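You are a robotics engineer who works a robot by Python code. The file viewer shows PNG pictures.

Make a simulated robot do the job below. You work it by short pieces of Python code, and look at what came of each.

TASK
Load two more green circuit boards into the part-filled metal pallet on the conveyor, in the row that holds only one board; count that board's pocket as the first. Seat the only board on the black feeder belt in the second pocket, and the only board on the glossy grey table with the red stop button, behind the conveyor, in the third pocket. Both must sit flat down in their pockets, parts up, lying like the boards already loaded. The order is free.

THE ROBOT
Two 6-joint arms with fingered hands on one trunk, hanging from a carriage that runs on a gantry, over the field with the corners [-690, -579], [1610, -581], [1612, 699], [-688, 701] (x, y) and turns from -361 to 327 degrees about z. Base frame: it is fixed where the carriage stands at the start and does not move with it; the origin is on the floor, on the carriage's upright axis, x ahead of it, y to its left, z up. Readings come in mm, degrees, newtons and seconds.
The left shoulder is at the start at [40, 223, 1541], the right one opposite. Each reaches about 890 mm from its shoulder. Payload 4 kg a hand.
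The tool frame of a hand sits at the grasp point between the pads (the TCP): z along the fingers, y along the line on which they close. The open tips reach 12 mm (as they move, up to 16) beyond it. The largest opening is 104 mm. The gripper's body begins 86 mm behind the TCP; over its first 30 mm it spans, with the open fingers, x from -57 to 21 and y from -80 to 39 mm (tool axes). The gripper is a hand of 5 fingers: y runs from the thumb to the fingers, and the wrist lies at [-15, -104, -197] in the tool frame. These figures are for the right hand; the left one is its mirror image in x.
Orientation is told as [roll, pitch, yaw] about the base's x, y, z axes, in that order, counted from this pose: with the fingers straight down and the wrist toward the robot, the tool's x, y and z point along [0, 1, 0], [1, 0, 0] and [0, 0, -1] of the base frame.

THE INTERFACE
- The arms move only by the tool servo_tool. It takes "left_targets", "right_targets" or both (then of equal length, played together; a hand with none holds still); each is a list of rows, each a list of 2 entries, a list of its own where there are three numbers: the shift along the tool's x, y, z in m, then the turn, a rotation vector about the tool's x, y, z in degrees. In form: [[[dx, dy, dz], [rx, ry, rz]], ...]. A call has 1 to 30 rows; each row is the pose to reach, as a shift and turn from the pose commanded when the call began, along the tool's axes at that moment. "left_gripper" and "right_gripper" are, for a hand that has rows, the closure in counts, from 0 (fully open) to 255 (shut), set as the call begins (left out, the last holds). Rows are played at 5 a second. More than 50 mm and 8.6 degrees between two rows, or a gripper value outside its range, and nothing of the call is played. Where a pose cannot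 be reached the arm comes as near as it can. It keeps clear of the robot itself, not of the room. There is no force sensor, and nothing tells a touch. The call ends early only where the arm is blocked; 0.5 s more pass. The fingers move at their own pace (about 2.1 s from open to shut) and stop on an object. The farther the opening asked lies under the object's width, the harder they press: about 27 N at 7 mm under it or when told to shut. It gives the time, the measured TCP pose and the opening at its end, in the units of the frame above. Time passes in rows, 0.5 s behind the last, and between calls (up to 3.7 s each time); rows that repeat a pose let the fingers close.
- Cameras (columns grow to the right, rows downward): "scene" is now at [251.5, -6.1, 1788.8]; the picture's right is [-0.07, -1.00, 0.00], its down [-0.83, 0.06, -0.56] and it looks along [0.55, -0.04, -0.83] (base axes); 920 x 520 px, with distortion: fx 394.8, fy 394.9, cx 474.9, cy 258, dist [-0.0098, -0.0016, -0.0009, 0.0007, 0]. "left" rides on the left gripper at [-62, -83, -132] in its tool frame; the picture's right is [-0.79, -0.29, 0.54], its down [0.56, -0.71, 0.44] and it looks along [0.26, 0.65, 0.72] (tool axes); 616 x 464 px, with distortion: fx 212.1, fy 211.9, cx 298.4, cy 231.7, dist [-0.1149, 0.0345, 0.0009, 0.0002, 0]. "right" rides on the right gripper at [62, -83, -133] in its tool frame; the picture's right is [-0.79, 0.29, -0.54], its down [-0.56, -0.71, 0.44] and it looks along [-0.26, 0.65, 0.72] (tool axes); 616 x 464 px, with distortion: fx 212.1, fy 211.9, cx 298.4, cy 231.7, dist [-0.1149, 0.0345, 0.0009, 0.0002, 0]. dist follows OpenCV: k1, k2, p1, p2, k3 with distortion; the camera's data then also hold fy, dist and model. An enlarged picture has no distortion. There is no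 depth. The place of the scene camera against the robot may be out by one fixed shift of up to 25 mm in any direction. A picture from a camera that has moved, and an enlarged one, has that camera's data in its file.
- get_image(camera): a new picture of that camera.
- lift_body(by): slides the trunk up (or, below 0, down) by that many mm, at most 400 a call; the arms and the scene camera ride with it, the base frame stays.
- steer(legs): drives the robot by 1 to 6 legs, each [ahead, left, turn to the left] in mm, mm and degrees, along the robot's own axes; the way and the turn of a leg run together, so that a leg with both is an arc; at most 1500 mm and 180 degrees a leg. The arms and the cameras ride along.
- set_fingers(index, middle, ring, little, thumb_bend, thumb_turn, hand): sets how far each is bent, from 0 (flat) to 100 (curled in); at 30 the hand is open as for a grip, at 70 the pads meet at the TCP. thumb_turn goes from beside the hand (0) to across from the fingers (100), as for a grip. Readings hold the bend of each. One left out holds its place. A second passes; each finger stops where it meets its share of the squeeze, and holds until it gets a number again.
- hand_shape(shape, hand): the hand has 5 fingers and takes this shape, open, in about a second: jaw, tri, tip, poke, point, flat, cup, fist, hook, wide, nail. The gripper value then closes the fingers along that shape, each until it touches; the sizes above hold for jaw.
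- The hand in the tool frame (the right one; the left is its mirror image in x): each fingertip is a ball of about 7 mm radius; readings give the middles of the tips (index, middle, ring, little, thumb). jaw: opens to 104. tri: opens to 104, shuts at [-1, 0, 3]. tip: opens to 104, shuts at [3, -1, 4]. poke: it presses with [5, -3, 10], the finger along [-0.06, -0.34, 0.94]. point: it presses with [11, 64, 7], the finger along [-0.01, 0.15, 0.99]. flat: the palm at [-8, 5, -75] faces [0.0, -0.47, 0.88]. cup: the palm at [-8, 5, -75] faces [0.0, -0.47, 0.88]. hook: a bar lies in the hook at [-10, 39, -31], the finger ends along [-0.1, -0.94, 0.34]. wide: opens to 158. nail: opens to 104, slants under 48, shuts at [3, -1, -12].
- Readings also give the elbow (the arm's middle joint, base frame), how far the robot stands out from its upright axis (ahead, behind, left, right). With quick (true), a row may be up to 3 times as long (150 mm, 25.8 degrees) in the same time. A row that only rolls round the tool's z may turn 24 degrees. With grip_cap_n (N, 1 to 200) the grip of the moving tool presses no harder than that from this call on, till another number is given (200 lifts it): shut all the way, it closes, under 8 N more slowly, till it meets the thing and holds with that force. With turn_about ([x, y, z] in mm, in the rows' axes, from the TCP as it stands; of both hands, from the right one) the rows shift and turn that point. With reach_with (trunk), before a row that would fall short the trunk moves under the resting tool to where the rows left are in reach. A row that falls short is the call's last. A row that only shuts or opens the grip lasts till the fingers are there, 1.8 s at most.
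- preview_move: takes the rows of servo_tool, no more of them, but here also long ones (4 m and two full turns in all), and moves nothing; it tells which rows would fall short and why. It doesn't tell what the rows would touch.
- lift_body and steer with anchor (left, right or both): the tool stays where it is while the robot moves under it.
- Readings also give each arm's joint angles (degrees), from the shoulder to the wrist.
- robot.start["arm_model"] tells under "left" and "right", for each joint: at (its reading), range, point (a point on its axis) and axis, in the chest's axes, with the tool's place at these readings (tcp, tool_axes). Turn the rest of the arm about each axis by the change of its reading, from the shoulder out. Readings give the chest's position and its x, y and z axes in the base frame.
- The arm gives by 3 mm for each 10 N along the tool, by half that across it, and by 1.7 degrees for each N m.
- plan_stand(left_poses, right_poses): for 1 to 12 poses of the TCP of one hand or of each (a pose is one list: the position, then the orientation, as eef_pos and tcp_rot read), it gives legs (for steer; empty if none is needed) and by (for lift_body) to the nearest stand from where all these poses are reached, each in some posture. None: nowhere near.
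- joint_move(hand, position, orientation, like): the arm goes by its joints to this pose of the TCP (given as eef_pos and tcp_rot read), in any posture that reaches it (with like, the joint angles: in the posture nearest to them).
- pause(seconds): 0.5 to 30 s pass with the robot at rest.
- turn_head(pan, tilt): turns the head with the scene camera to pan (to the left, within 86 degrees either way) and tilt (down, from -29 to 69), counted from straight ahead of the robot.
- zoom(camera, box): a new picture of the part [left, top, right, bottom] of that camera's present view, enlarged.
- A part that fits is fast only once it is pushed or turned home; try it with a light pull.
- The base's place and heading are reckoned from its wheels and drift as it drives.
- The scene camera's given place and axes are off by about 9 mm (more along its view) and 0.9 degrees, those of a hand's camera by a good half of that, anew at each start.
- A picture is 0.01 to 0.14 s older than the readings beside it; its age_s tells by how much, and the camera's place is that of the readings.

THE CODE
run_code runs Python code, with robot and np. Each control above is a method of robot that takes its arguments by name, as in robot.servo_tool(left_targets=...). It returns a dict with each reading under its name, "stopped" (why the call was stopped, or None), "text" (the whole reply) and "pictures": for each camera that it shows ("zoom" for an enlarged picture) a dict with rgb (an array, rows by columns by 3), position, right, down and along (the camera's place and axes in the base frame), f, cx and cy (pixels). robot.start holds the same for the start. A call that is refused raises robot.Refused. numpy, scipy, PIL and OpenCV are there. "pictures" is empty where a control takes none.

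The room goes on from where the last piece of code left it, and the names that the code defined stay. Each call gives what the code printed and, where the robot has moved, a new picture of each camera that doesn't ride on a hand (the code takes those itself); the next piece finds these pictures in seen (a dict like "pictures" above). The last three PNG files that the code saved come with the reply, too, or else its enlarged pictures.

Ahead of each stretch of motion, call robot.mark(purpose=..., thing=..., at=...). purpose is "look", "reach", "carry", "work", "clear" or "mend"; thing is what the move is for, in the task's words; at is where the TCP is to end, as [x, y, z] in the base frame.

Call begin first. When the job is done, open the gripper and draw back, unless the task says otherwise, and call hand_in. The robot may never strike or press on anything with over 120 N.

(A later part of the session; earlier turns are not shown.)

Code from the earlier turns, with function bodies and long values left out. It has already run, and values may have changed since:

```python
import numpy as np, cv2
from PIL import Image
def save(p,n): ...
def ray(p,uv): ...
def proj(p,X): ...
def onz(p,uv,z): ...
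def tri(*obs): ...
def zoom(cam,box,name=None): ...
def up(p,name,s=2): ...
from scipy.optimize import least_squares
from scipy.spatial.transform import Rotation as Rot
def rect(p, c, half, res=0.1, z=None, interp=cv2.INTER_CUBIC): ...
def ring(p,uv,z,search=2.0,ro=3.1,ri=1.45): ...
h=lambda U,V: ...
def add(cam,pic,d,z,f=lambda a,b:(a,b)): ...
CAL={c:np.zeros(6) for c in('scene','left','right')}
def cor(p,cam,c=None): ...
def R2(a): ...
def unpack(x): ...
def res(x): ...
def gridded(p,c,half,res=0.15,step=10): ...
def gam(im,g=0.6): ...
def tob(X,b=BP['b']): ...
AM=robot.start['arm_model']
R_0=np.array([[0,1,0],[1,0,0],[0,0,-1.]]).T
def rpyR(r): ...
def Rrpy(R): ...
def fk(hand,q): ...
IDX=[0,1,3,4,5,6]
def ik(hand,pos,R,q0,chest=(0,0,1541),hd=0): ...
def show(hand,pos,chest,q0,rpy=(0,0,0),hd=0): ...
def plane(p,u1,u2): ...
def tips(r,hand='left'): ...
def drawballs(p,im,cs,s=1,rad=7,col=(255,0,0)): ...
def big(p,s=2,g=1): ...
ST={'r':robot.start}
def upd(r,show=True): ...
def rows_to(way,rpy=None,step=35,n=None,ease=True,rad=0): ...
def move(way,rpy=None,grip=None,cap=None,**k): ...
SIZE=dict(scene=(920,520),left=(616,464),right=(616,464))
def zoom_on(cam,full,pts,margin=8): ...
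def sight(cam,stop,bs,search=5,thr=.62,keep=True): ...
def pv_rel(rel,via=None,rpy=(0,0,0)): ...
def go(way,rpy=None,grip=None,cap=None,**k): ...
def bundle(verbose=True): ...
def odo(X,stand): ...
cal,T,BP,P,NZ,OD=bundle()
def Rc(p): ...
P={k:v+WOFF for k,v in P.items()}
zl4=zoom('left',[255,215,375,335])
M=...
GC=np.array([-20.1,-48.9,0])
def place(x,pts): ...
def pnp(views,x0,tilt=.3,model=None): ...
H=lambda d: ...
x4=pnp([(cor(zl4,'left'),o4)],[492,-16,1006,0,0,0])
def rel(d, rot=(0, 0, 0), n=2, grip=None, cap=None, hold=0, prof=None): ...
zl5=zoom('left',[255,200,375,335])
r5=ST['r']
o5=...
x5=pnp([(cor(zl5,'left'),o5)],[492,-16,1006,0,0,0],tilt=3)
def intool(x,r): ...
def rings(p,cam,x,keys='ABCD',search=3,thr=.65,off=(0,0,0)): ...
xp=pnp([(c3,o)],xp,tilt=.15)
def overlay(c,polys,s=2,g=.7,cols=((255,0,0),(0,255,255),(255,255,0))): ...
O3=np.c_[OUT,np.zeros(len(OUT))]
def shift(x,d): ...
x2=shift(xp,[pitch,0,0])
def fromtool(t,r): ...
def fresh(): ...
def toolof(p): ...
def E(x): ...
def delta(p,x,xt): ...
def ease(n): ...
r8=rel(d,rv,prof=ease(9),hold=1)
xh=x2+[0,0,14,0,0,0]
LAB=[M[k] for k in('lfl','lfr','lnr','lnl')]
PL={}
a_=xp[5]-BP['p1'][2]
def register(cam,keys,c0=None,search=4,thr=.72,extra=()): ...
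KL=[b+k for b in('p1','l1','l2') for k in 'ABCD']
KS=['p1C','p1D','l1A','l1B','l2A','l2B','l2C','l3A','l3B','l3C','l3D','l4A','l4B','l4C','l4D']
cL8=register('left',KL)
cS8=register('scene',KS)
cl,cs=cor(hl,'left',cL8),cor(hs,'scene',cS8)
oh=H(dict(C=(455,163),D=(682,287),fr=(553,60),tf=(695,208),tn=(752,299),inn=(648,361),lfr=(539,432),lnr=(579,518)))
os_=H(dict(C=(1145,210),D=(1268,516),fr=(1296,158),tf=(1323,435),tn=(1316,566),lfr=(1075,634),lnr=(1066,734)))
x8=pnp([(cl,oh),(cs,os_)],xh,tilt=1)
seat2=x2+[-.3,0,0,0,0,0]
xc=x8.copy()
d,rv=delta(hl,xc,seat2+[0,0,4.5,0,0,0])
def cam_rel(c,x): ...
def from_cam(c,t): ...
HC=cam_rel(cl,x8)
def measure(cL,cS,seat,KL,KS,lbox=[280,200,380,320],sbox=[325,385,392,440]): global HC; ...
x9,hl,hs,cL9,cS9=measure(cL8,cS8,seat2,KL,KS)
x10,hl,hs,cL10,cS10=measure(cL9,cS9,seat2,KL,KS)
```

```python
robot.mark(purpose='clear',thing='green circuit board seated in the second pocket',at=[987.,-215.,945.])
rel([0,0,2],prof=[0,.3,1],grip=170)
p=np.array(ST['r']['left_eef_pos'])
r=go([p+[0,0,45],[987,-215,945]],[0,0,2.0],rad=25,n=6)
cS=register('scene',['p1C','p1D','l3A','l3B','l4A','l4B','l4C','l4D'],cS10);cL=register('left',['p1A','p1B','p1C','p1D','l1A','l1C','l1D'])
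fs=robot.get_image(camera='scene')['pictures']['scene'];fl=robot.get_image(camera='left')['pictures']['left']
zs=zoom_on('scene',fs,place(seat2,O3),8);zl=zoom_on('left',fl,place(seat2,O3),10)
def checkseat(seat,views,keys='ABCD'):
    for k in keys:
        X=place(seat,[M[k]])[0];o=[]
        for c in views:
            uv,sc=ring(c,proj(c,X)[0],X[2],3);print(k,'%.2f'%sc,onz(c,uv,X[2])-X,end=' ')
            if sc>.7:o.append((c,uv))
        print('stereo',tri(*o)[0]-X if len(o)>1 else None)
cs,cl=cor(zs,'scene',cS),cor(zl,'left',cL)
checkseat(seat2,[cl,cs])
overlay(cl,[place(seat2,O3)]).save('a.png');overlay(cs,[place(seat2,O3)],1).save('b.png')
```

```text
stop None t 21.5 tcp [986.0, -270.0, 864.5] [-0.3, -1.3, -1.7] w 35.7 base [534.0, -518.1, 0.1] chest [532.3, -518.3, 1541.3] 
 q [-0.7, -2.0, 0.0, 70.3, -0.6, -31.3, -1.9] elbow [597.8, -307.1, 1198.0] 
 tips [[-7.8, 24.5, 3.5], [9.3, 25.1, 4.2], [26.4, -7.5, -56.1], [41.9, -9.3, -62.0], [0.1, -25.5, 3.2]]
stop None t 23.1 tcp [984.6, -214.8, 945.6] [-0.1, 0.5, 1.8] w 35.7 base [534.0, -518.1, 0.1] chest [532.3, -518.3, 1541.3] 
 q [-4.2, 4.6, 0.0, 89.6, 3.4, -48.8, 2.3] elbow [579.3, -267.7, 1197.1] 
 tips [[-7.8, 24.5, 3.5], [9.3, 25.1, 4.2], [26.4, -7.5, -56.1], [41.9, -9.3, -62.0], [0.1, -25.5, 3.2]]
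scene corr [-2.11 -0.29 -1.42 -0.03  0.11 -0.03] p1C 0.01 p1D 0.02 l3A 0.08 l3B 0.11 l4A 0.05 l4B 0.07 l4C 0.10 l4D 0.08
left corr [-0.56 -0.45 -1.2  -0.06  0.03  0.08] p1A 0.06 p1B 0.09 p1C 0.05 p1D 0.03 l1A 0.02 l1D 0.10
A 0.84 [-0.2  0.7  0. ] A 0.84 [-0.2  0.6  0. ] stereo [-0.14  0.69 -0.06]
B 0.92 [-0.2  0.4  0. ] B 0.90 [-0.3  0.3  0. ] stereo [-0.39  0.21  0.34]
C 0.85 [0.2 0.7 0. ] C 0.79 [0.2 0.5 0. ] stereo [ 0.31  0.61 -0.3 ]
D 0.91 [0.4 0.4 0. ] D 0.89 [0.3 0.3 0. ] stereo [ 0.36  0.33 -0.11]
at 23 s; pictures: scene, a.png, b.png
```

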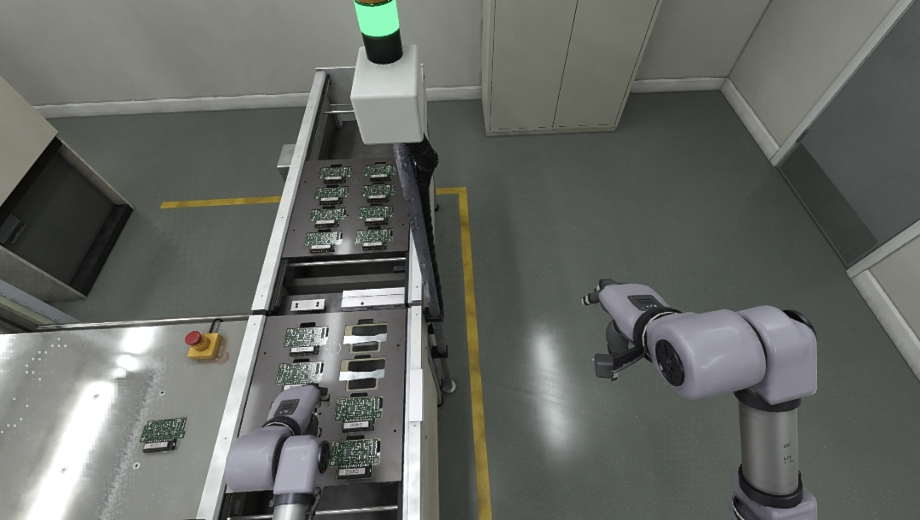

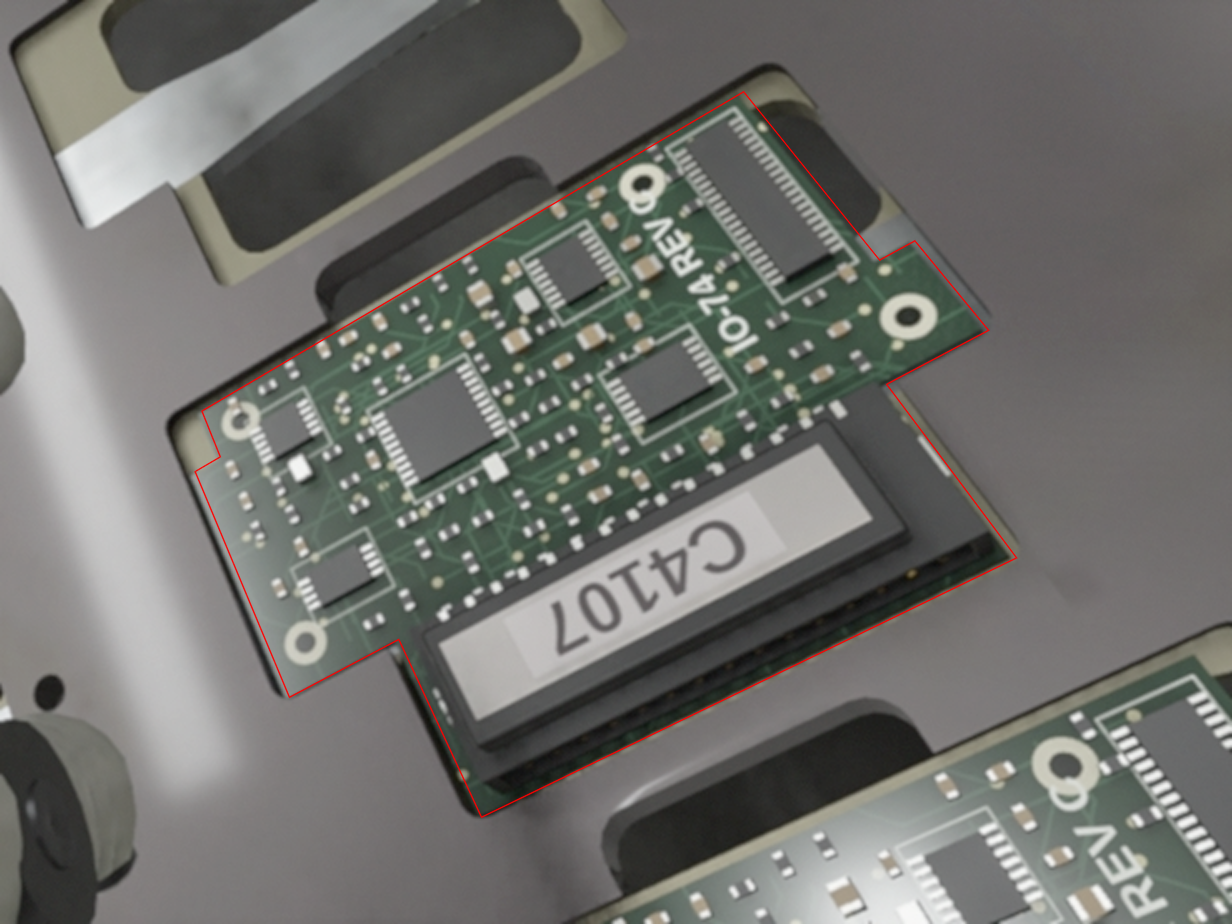

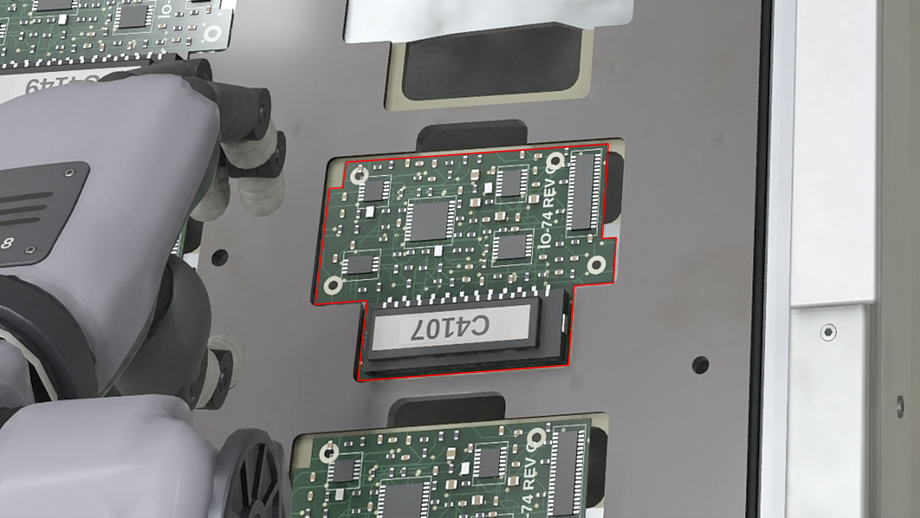

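```python
for k,dd in dict(A=(-.2,.65),B=(-.25,.35),C=(.2,.6),D=(.35,.35)).items(): PL['p2'+k]=place(seat2,[M[k]])[0]+[dd[0],dd[1],0]
cS11=cS
r=ST['r'];ch=np.array(r['chest position']);p0=np.array(r['left_eef_pos']);R0_=rpyR(r['left_tcp_rot']);q0=r['left_joint angles']
def row(p,R): return [list(R0_.T@(p-p0)/1000),list(Rot.from_matrix(R0_.T@R).as_rotvec(degrees=True))]
for zr in(-380,-420,-460,-500,-550):
    Rt=Rot.from_euler('z',-90,degrees=True).as_matrix()@Rot.from_euler('y',-70,degrees=True).as_matrix()@R_0
    q=q0;best=None
    q,e,_=ik('left',ch+[20,220,zr],Rt,[-20,30,0,60,-80,-80,0],ch)
    rows=[]
    for t in np.linspace(0,1,9)[1:]:
        qq=np.array(q0)*(1-t)+q*t;qq[1]+=15*np.sin(np.pi*t)
        p,R,_=fk('left',qq);rows.append(row(p+ch,R))
    ys=np.arange(200,-21,-20)
    rows+=[row(ch+[20,y,zr],Rt) for y in ys]
    q2,e2,_=ik('left',ch+[20,0,zr],Rt,q,ch)
    print(zr,q.round(0),round(e,1),q2.round(0),round(e2,1),robot.preview_move(left_targets=rows)['text'].split('\n')[0][:230])
zt=zoom_on('scene',fs,np.array([P['t'+k] for k in 'ABCD']),14);save(zt,'a.png')
ct=cor(zt,'scene',cS11);xt=np.r_[986,228.5,750.2,0,0,2.0];ot={}
for k in 'ABCD':
    X=place(xt,[M[k]])[0];uv,sc=ring(ct,proj(ct,X)[0],X[2],6);print(k,round(sc,2),onz(ct,uv,X[2])-X);ot[k]=uv
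xt=pnp([(ct,ot)],xt,tilt=.05)
```

```text
-380 [ -66.  104.    0.  124. -164.  -58. -162.] 144.4 [ -66.   96.    0.  144. -164.  -32. -167.] 184.5 left hand would fall short: row 4, 9, 10, 11, 12, 13, 14, 15, 16, 17, 18, 19, 20 (row 4: the arm can't take that pose from this posture; short by 84.0 mm and 194.0 degrees; another posture of the arm reaches the last pose; with re
-420 [ -66.  102.    0.  124. -164.  -53. -161.] 166.2 [ -66.   96.    0.  144. -164.  -28. -167.] 208.9 left hand would fall short: row 4, 9, 10, 11, 12, 13, 14, 15, 16, 17, 18, 19, 20 (row 4: the arm can't take that pose from this posture; short by 82.0 mm and 192.0 degrees; another posture of the arm reaches the last pose; with re
-460 [ -66.  101.    0.  123. -164.  -48. -161.] 189.5 [ -66.   95.    0.  144. -164.  -24. -167.] 235.0 left hand would fall short: row 4, 5, 6, 7, 8, 9, 10, 11, 12, 13, 14, 15, 16, 17, 18, 19, 20 (row 4: the arm can't take that pose from this posture; short by 79.0 mm and 191.0 degrees; another posture of the arm reaches the last p
-500 [ -66.   98.    0.  122. -164.  -43. -161.] 213.9 [ -66.   95.    0.  144. -164.  -20. -167.] 262.5 left hand would fall short: row 4, 5, 6, 7, 8, 9, 10, 11, 12, 13, 14, 15, 16, 17, 18, 19, 20 (row 4: the arm can't take that pose from this posture; short by 76.0 mm and 190.0 degrees; another posture of the arm reaches the last p
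-550 [ -49.   31.    0.   60. -164. -115. -127.] 286.2 [ -37.   -3.    0.   37. -164. -115. -127.] 385.6 left hand would fall short: row 5, 9, 10, 11, 12, 13, 14, 15, 16, 17, 18, 19, 20 (row 5: the arm can't take that pose from this posture; short by 50.0 mm and 243.0 degrees; another posture of the arm reaches the last pose; with re
A 0.86 [ 0.2 -0.7  0. ]
B 0.92 [ 0.2 -0.8  0. ]
C 0.81 [ 0.3 -0.6  0. ]
D 0.9 [ 0.3 -0.5  0. ]
pose [986.69 229.19 748.3   -0.     0.     2.04] sd [0.55 1.68 2.35 0.05 0.05 0.12] rms px 0.11
at 23 s; pictures: scene, a.png
```

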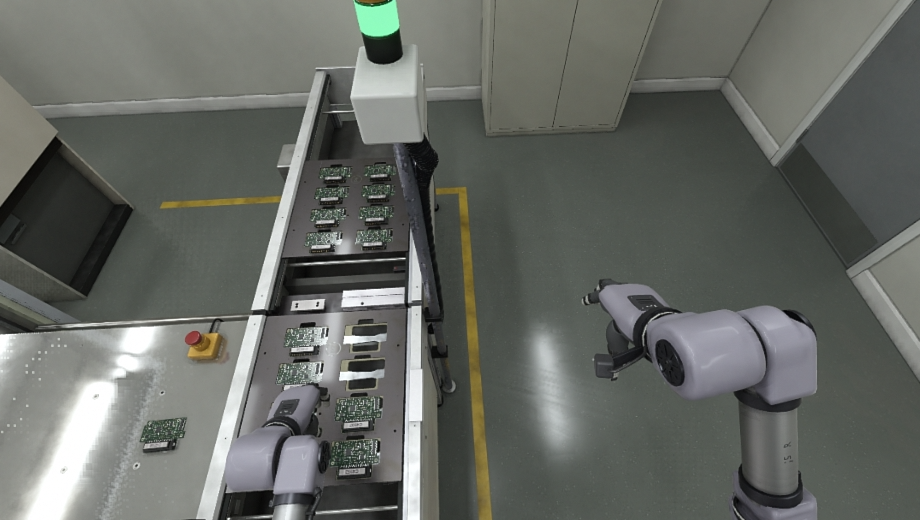

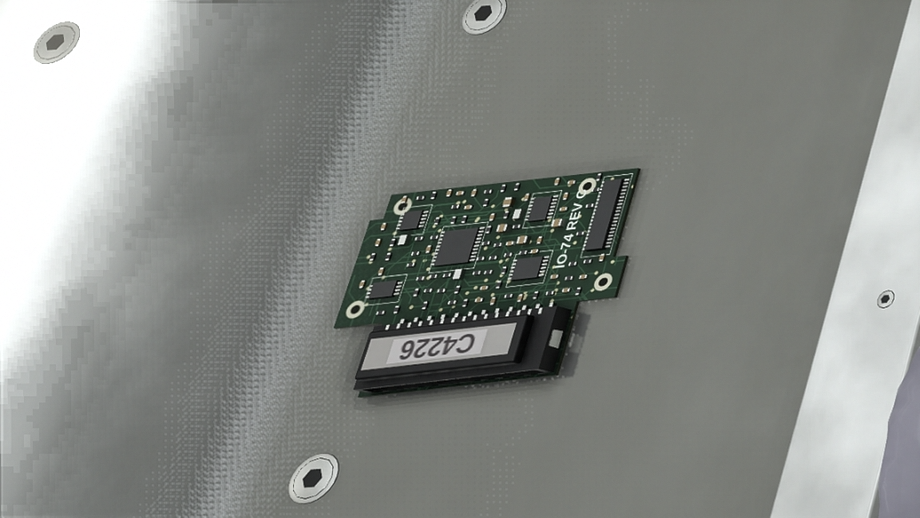

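```python
for zr in(-400,-440,-480,-520,-560,-600):
    def f(x):
        q=np.zeros(7);q[IDX]=x;p,R,pts=fk('left',q)
        return np.r_[p-[20,20,zr],.5*(pts[5,2]-zr+20),.3*(x[1]-0),.05*(x-np.array(q0)[IDX])]
    rg=np.array(AM['left']['range'])[IDX];best=None
    for g in([-40,0,70,80,-80,0],[-40,0,70,-80,-80,0]):
        sq=least_squares(f,g,bounds=(rg[:,0]+3,rg[:,1]-3))
        if best is None or sq.cost<best.cost:best=sq
    q=np.zeros(7);q[IDX]=best.x;p,R,pts=fk('left',q)
    qo=q.copy();qo[1]+=28
    qs=[np.array(q0)*(1-t)+qo*t for t in np.linspace(0,1,11)[1:]]+[qo*(1-t)+q*t for t in np.linspace(0,1,11)[1:]]
    rows=[row(fk('left',qq)[0]+ch,fk('left',qq)[1]) for qq in qs]
    print(zr,q.round(0),p.round(0),pts[5].round(0),robot.preview_move(left_targets=rows)['text'].split('\n')[0][:170])
```

```text
-400 [ -46.    0.    0.  123.   85. -102.   12.] [  20.   20. -400.] [  96.  230. -420.] every row is in reach
-440 [ -42.   -0.    0.  114.   83. -103.   11.] [  20.   20. -440.] [  96.  229. -460.] every row is in reach
-480 [ -38.   -1.    0.  104.   80. -103.   10.] [  20.   20. -480.] [  99.  228. -500.] every row is in reach
-520 [ -32.   -2.    0.   92.   76. -103.    9.] [  20.   20. -520.] [ 104.  226. -540.] every row is in reach
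-560 [ -26.   -2.    0.   79.   72. -103.    8.] [  20.   20. -560.] [ 110.  224. -580.] every row is in reach
-600 [ -18.   -3.    0.   62.   67. -102.    7.] [  20.   20. -600.] [ 117.  221. -620.] every row is in reach
at 23 s; pictures: scene
```

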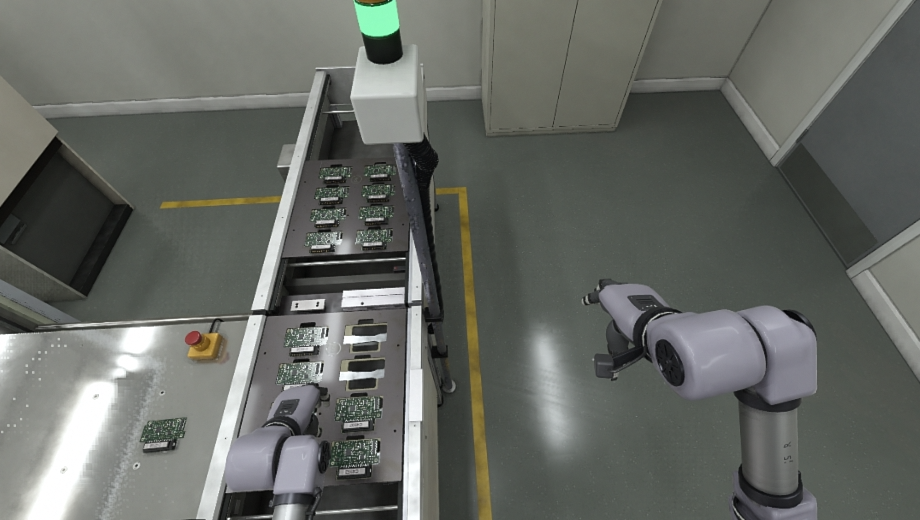

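```python
print('pole foot',onz(cor(fs,'scene'),(436,318),850))
robot.mark(purpose='reach',thing='green circuit board on the glossy grey table',at=[986.,228.,767.])
upd(robot.steer(legs=[[0,440,0]]))
upd(robot.lift_body(by=-50))
fs=robot.get_image(camera='scene')['pictures']['scene'];fl=robot.get_image(camera='left')['pictures']['left']
zl=zoom_on('left',fl,place(xt,O3),12);cl=cor(zl,'left')
cl,o=rings(zl,'left',np.r_[986,228,750,0,0,2],search=8)
overlay(cl,[place(np.r_[986,228,750,0,0,2],O3)]).save('a.png')
print(o,toolof(zl)[0])
if len(o)>=3: xt=pnp([(cl,o)],xt,tilt=.15)
```

```text
pole foot [1230.95 -443.03  850.  ]
stop None t 25.9 tcp [985.0, 228.7, 944.6] [-0.1, 0.5, 1.8] w 35.7 base [534.3, -73.5, 0.1] chest [531.6, -75.1, 1540.7] 
 q [-4.2, 4.7, 0.0, 89.5, 3.4, -48.7, 2.2] elbow [576.1, 176.1, 1198.7] 
 tips [[-7.8, 24.5, 3.5], [9.3, 25.1, 4.2], [26.4, -7.5, -56.1], [41.9, -9.3, -62.0], [0.1, -25.5, 3.2]]
stop None t 27.2 tcp [985.9, 228.0, 895.5] [0.0, 0.5, 1.8] w 35.7 base [534.3, -73.1, 0.1] chest [530.9, -73.5, 1492.1] 
 q [-4.2, 4.7, 0.0, 89.3, 3.4, -48.5, 2.2] elbow [578.1, 175.8, 1145.1] 
 tips [[-7.8, 24.5, 3.5], [9.3, 25.1, 4.2], [26.4, -7.5, -56.1], [41.9, -9.3, -62.0], [0.1, -25.5, 3.2]]
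no ring B 0.54
{'A': array([148.34, 208.9 ]), 'C': array([324.01, 101.99]), 'D': array([432.29, 173.1 ])} [986.36 226.75 896.08]
pose [985.85 231.38 748.99  -0.    -0.01   2.06] sd [0.32 0.18 0.73 0.15 0.15 0.14] rms px 0.05
at 27 s; pictures: scene, a.png
```

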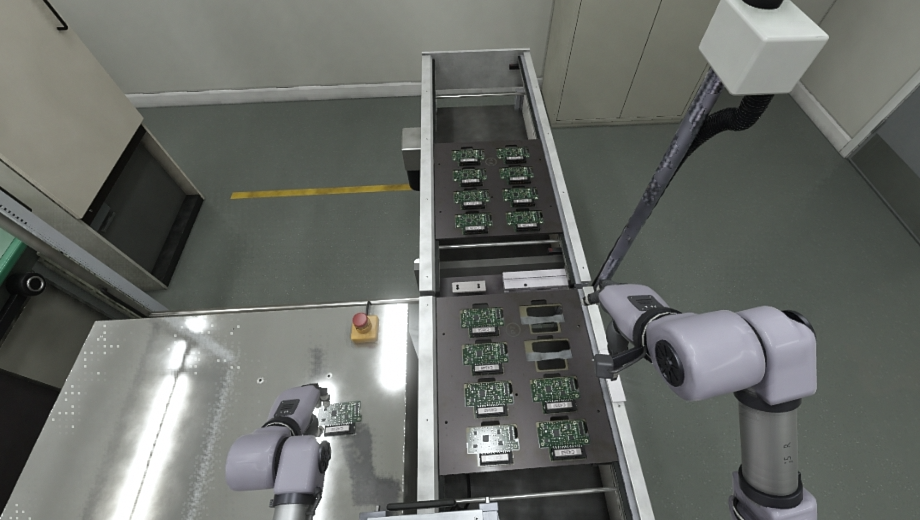

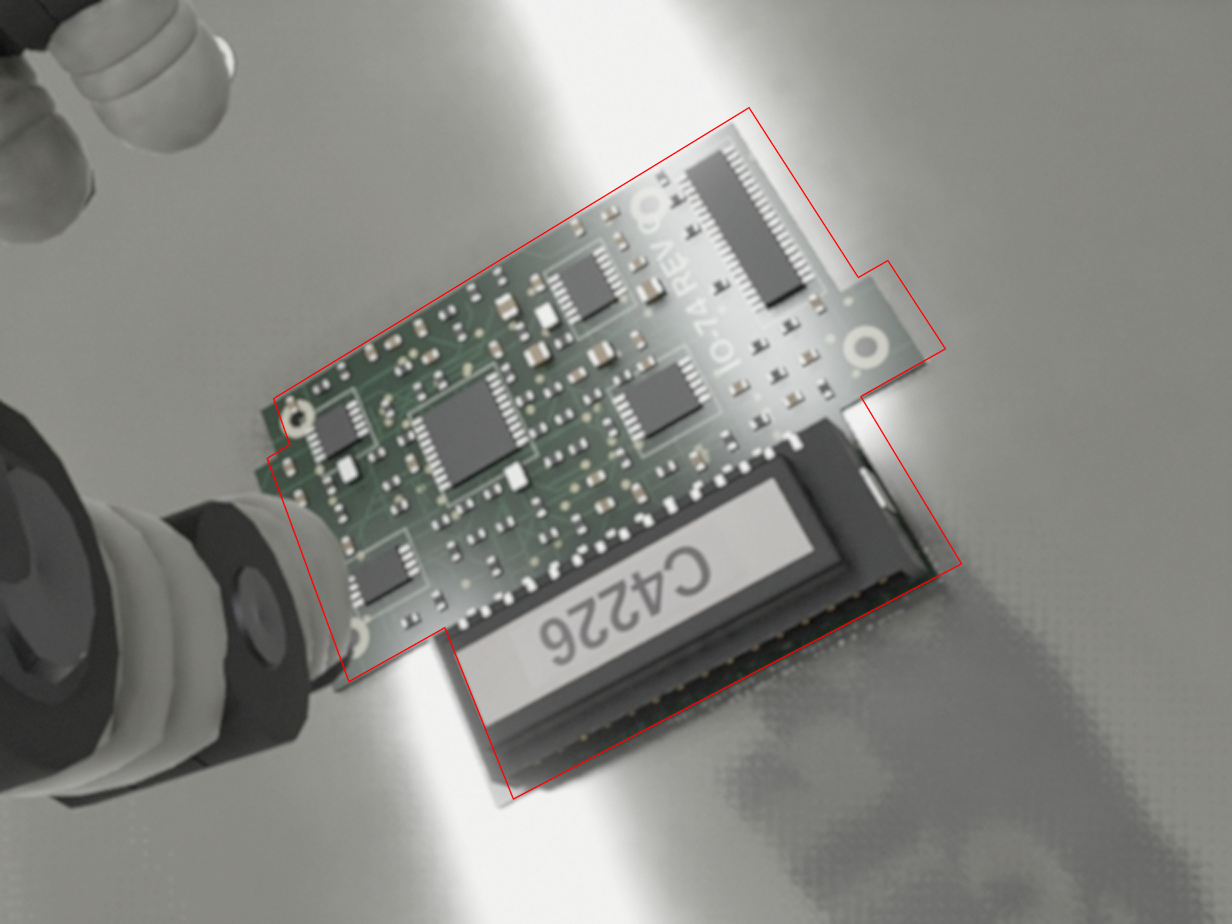

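```python
def tool_to(p,pos,rpy):
    pt,Rt=toolof(p);return np.array(pos)-pt,Rot.from_matrix(rpyR(rpy)@Rt.T).as_rotvec(degrees=True)
d,rv=tool_to(zl,xt[:3]+[.5,-.7,35],[0,0,xt[5]]);print(d,rv)
t=robot.preview_move(left_targets=rows_to([np.array(ST['r']['left_eef_pos'])+d+[0,0,-20]]))['text'].split('\n')[0];print(t)
assert t.startswith('every')
r=rel(d,rv,prof=ease(6),hold=1)
zl=zoom('left',[270,200,380,325]);zs=zoom_on('scene',robot.get_image(camera='scene')['pictures']['scene'],place(xt,O3),8)
overlay(cor(zl,'left'),[place(xt,O3),place(xt,LAB)]).save('a.png');overlay(cor(zs,'scene'),[place(xt,O3),place(xt,LAB)]).save('b.png')
```

```text
[  -0.      3.93 -112.09] [ 0.15 -0.39  0.37]
every row is in reach
stop None t 28.7 tcp [987.2, 232.8, 784.8] [-0.2, -0.1, 2.2] w 35.7 base [534.3, -73.1, 0.1] chest [531.0, -73.5, 1492.1] 
 q [3.9, 3.7, 0.0, 58.3, 4.7, -25.3, -0.3] elbow [625.5, 170.6, 1152.2] 
 tips [[-7.8, 24.5, 3.5], [9.3, 25.1, 4.2], [26.4, -7.5, -56.1], [41.9, -9.3, -62.0], [0.1, -25.5, 3.2]]
at 29 s; pictures: scene, a.png, b.png
```

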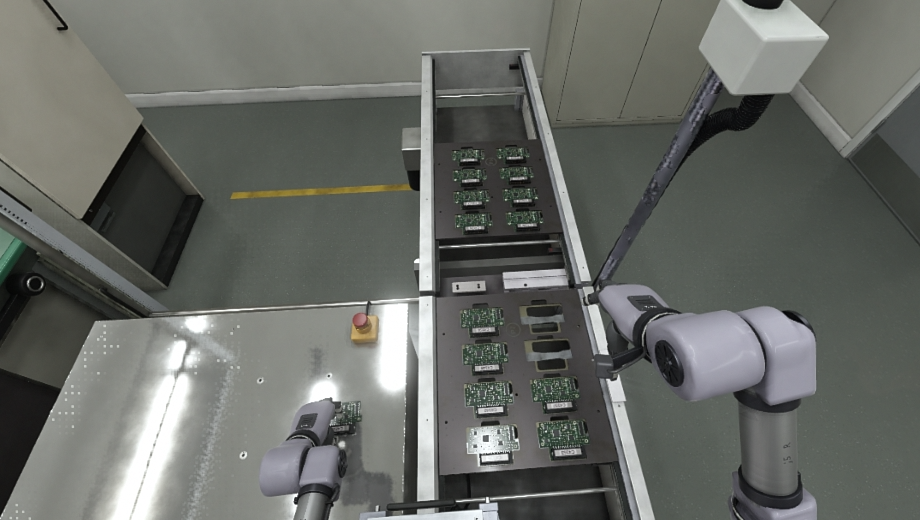

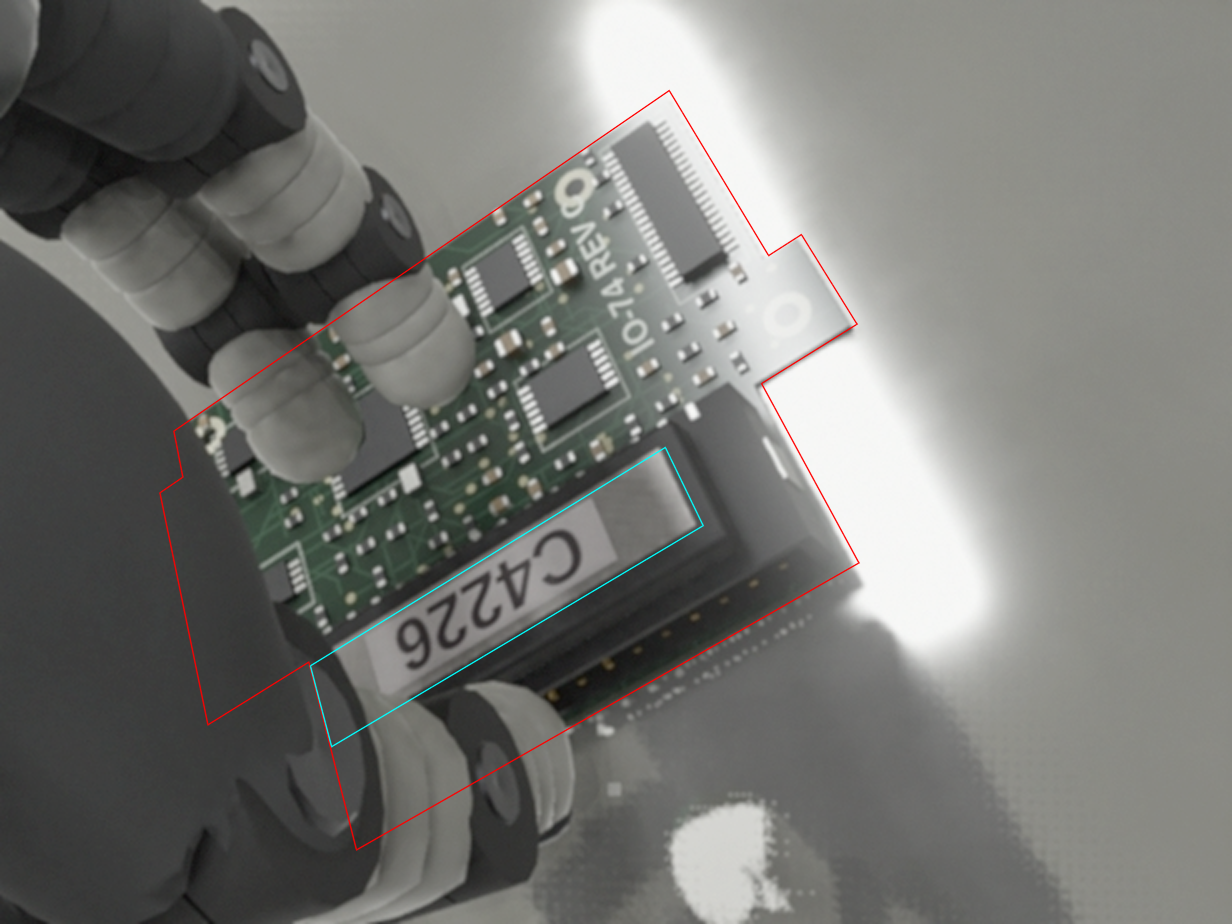

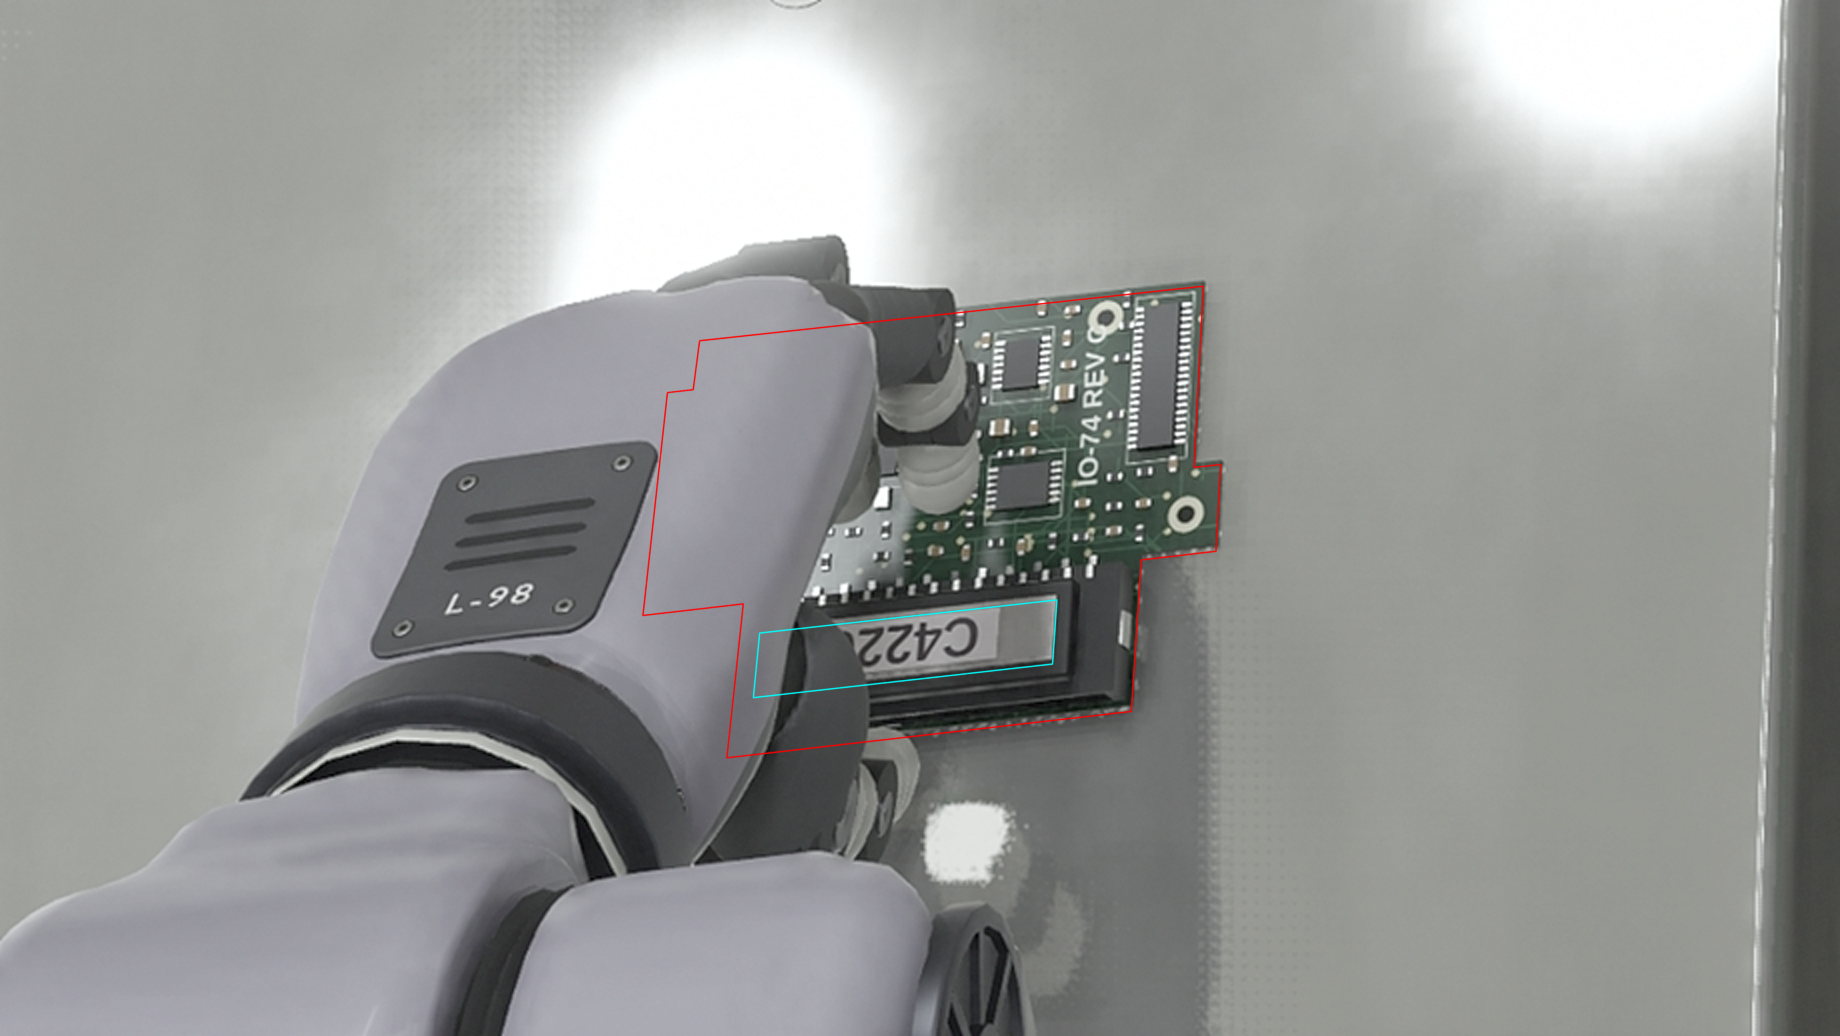

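```python
cl,o=rings(zl,'left',xt,'CD',3,.6)
o.update(H(dict(lfr=(661,449),lnr=(699,526),A=(208,436),tn=(855,326),inn=(761,385))))
xt2=pnp([(cl,o)],xt,tilt=.2)
xg=np.r_[(xt2[:3]+xt[:3])/2,0,0,xt[5]];print(toolof(zl)[0]-xt2[:3],toolof(zl)[0]-xt[:3])
d,rv=tool_to(zl,xg[:3]+[.3,-.7,16.8],[0,0,xt[5]]);print(d,rv)
assert -22<d[2]<-15
rel(d,rv,prof=[.45,.82,1])
r=rel([0,0,0],n=1,grip=255,cap=16)
zl=zoom('left',[255,200,375,335]);Image.fromarray(big(zl,2,.7)).save('a.png')
```

```text
pose [986.44 232.05 748.08  -0.01   0.01   1.89] sd [0.34 0.16 0.55 0.14 0.17 0.11] rms px 0.77
[ 2.26 -0.46 35.7 ] [ 2.85  0.21 34.8 ]
[ -2.25  -0.58 -18.45] [ 0.29 -0.06 -0.02]
stop None t 29.6 tcp [985.9, 233.3, 766.5] [0.2, -0.2, 2.1] w 35.7 base [534.3, -73.1, 0.1] chest [531.1, -73.5, 1492.2] 
 q [6.1, 3.3, 0.0, 51.2, 3.8, -20.2, -0.3] elbow [639.0, 166.2, 1155.1] 
 tips [[-8.3, 24.0, 3.6], [9.3, 25.1, 4.2], [26.4, -7.5, -56.1], [41.9, -9.3, -62.0], [0.1, -25.5, 3.2]]
stop None t 30.9 tcp [986.7, 232.5, 765.7] [0.2, -0.4, 2.2] w 15.6 base [534.3, -73.1, 0.1] chest [531.2, -73.4, 1492.1] 
 q [6.1, 3.3, 0.0, 51.4, 3.8, -20.2, -0.2] elbow [639.0, 166.2, 1155.1] 
 tips [[-7.3, 15.9, 4.5], [10.5, 15.1, 4.3], [26.4, -7.5, -56.1], [41.9, -9.3, -62.0], [-0.5, -17.4, 3.3]]
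at 31 s; pictures: scene, a.png
```

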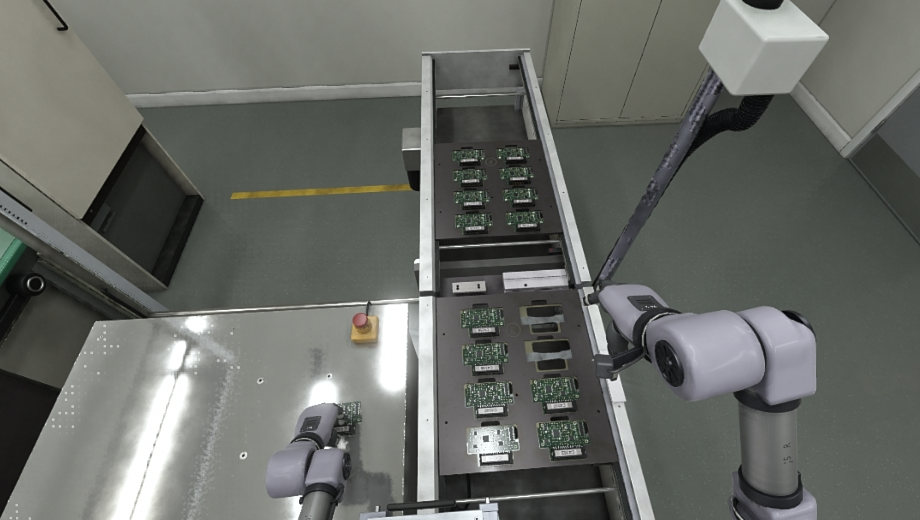

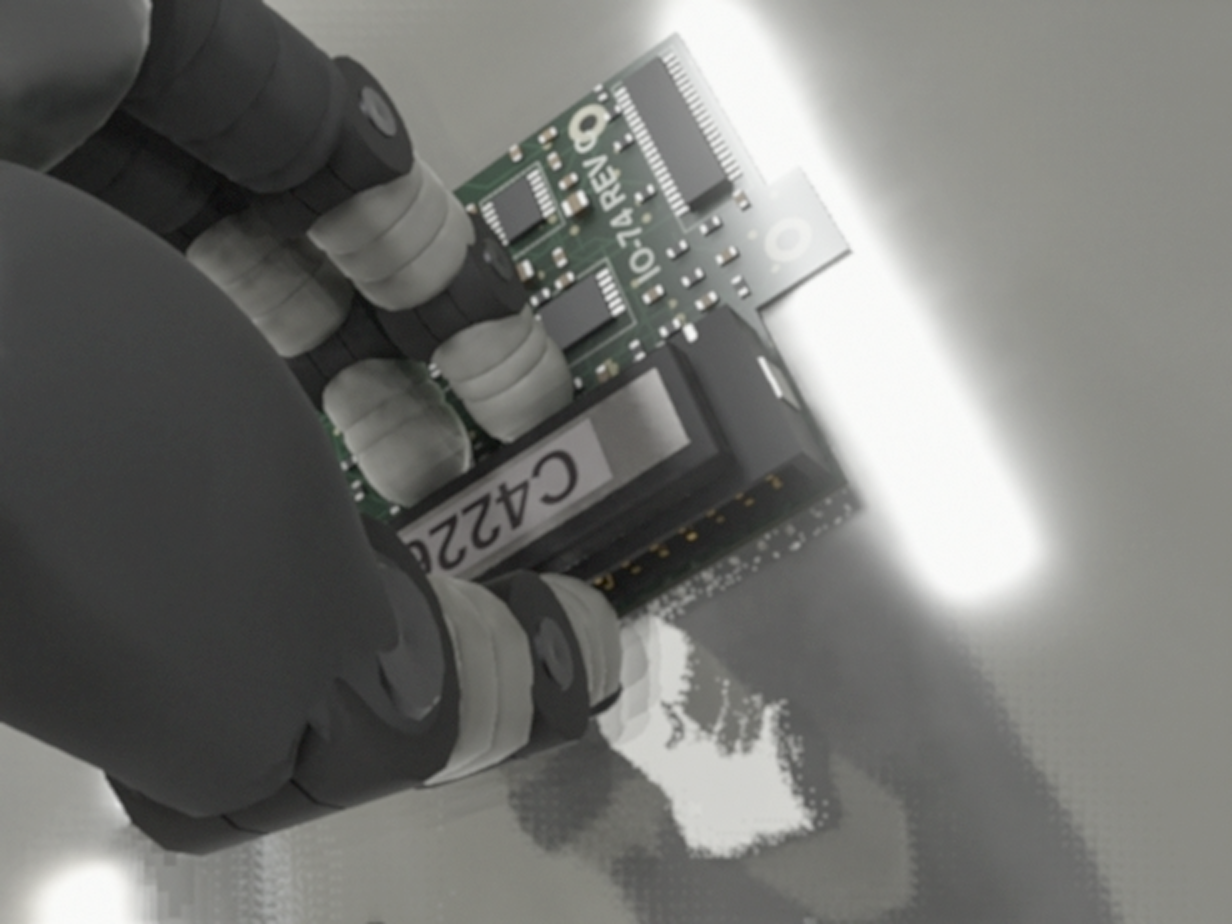

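```python
robot.mark(purpose='carry',thing='green circuit board from the grey table, to the third pocket',at=[1075.,-268.,864.])
p=np.array(ST['r']['left_eef_pos'])
rows=rows_to([p+[0,0,90],[1030,180,950]],[0,0,0],rad=60,n=9)
rows=[[list(np.array(rows[0][0])*.35),[0,0,0]]]+rows
t=robot.preview_move(left_targets=rows)['text'].split('\n')[0];print(t);assert t.startswith('every')
r=upd(robot.servo_tool(left_targets=rows))
zl=zoom('left',[255,200,375,335]);Image.fromarray(big(zl,2,.7)).save('a.png')
```

```text
every row is in reach
stop None t 33.4 tcp [1028.4, 179.0, 947.8] [0.1, 0.1, -0.2] w 0.3 base [534.3, -73.1, 0.1] chest [530.9, -73.5, 1492.1] 
 q [2.0, -2.6, 0.0, 92.9, -2.4, -58.0, -0.3] elbow [614.9, 131.4, 1151.4] 
 tips [[-5.9, 5.6, 4.0], [10.6, 2.0, 2.9], [25.8, -6.8, -59.7], [41.9, -10.2, -64.9], [0.7, -2.6, 2.2]]
at 33 s; pictures: scene, a.png
```

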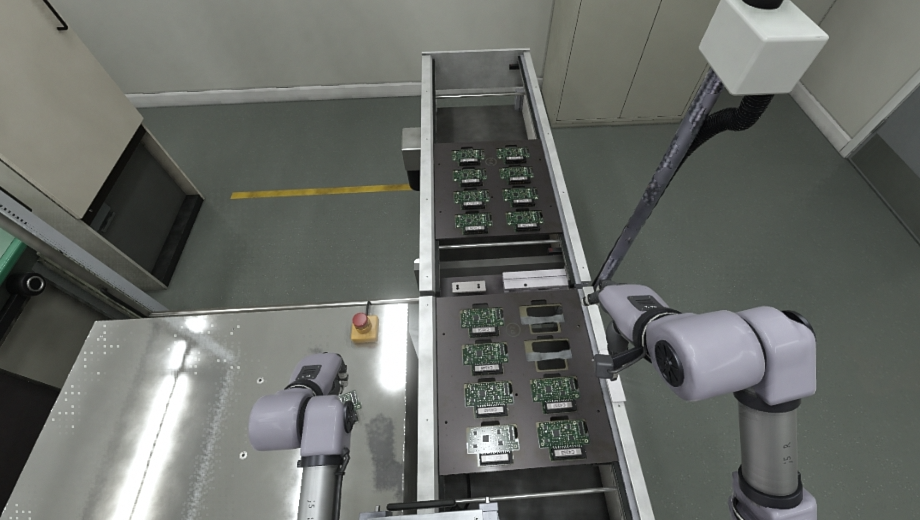

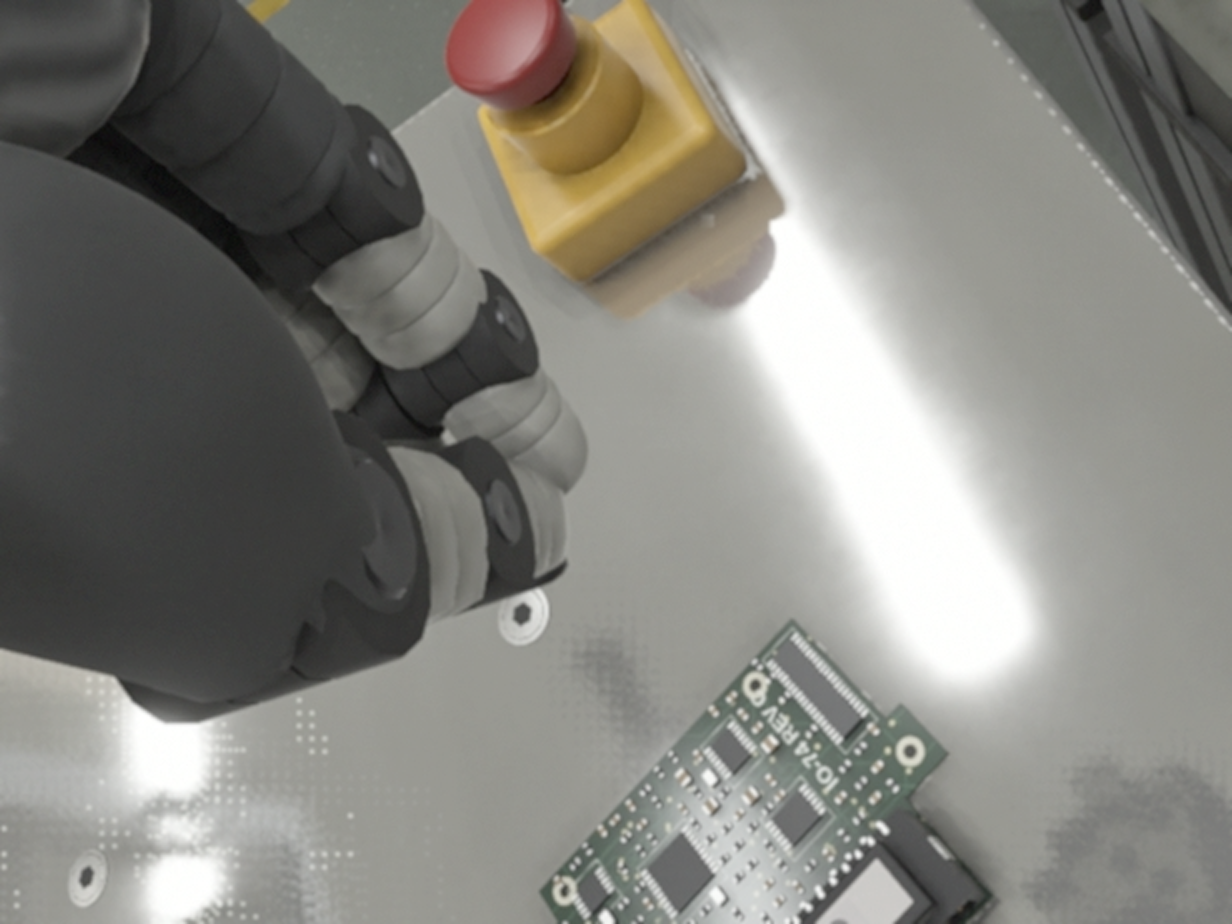

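```python
rD=ST['r']
def tips_in_board(c,x,tp):
    pt,Rt=toolof(c);return (pt+np.array(tp)@Rt.T-x[:3])@E(x)+GC
cl=cor(zl,'left');pt=toolof(zl)[0]
og=H(dict(C=(587,122),D=(787,239),fr=(676,33),tf=(800,167),tn=(852,250),inn=(757,310),lfr=(655,367),lnr=(690,443)))
xg2=pnp([(cl,og)],np.r_[pt+[0,0,-17],0,0,0],tilt=.5);print('2nd grip',xg2[:3]-pt,'\n',tips_in_board(zl,xg2,[[-7.3,15.9,4.5],[10.5,15.1,4.3],[-.5,-17.4,3.3]]))
x5b=pnp([(cor(zl5,'left'),o5)],x5,tilt=.3);print('1st grip on belt',x5b[:3]-toolof(zl5)[0],'\n',tips_in_board(zl5,x5b,np.array(r5['left_fingertips'])[[0,1,4]]))
xh_=from_cam(cl,HC);print('1st grip carried',xh_[:3]-pt,xh_[3:],'\n',tips_in_board(zl,xh_,np.array(r8['left_fingertips'])[[0,1,4]]))
print('first touch',x4[:3]-toolof(zl4)[0],'\n',tips_in_board(zl4,x4,[[-8.1,23.7,4.4],[10.3,24.8,3.7],[.3,-24.4,3.6]]))
zl=zoom('left',[300,285,400,380]);Image.fromarray(big(zl,2,.7)).save('a.png')
zr=robot.get_image(camera='right')['pictures']['right'];up(zr,'b')
```

```text
pose [1026.06  178.67  932.2     0.83    0.92   -0.27] sd [0.76 0.24 1.16 0.45 0.42 0.25] rms px 0.59
2nd grip [ -3.21   1.39 -17.  ] 
 [[ -1.2  -57.37  12.85]
 [ -2.02 -39.57  12.8 ]
 [-34.52 -50.59  13.57]]
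pose [ 492.37  -16.31 1008.02    0.25    0.35    0.8 ] sd [0.47 0.16 0.72 0.31 0.28 0.16] rms px 0.45
1st grip on belt [ -4.88   2.68 -17.64] 
 [[ -2.02 -58.49  12.77]
 [ -2.62 -41.79  12.71]
 [-36.01 -51.18  14.03]]
1st grip carried [ -4.26   3.13 -18.62] [0.58 1.14 1.34] 
 [[ -4.18 -57.8   14.78]
 [ -5.26 -42.06  15.01]
 [-34.93 -51.37  15.33]]
first touch [ -0.26   2.44 -18.42] 
 [[  3.98 -59.08  14.11]
 [  4.83 -40.67  14.76]
 [-44.23 -51.34  14.76]]
at 33 s; pictures: a.png, b.png
```

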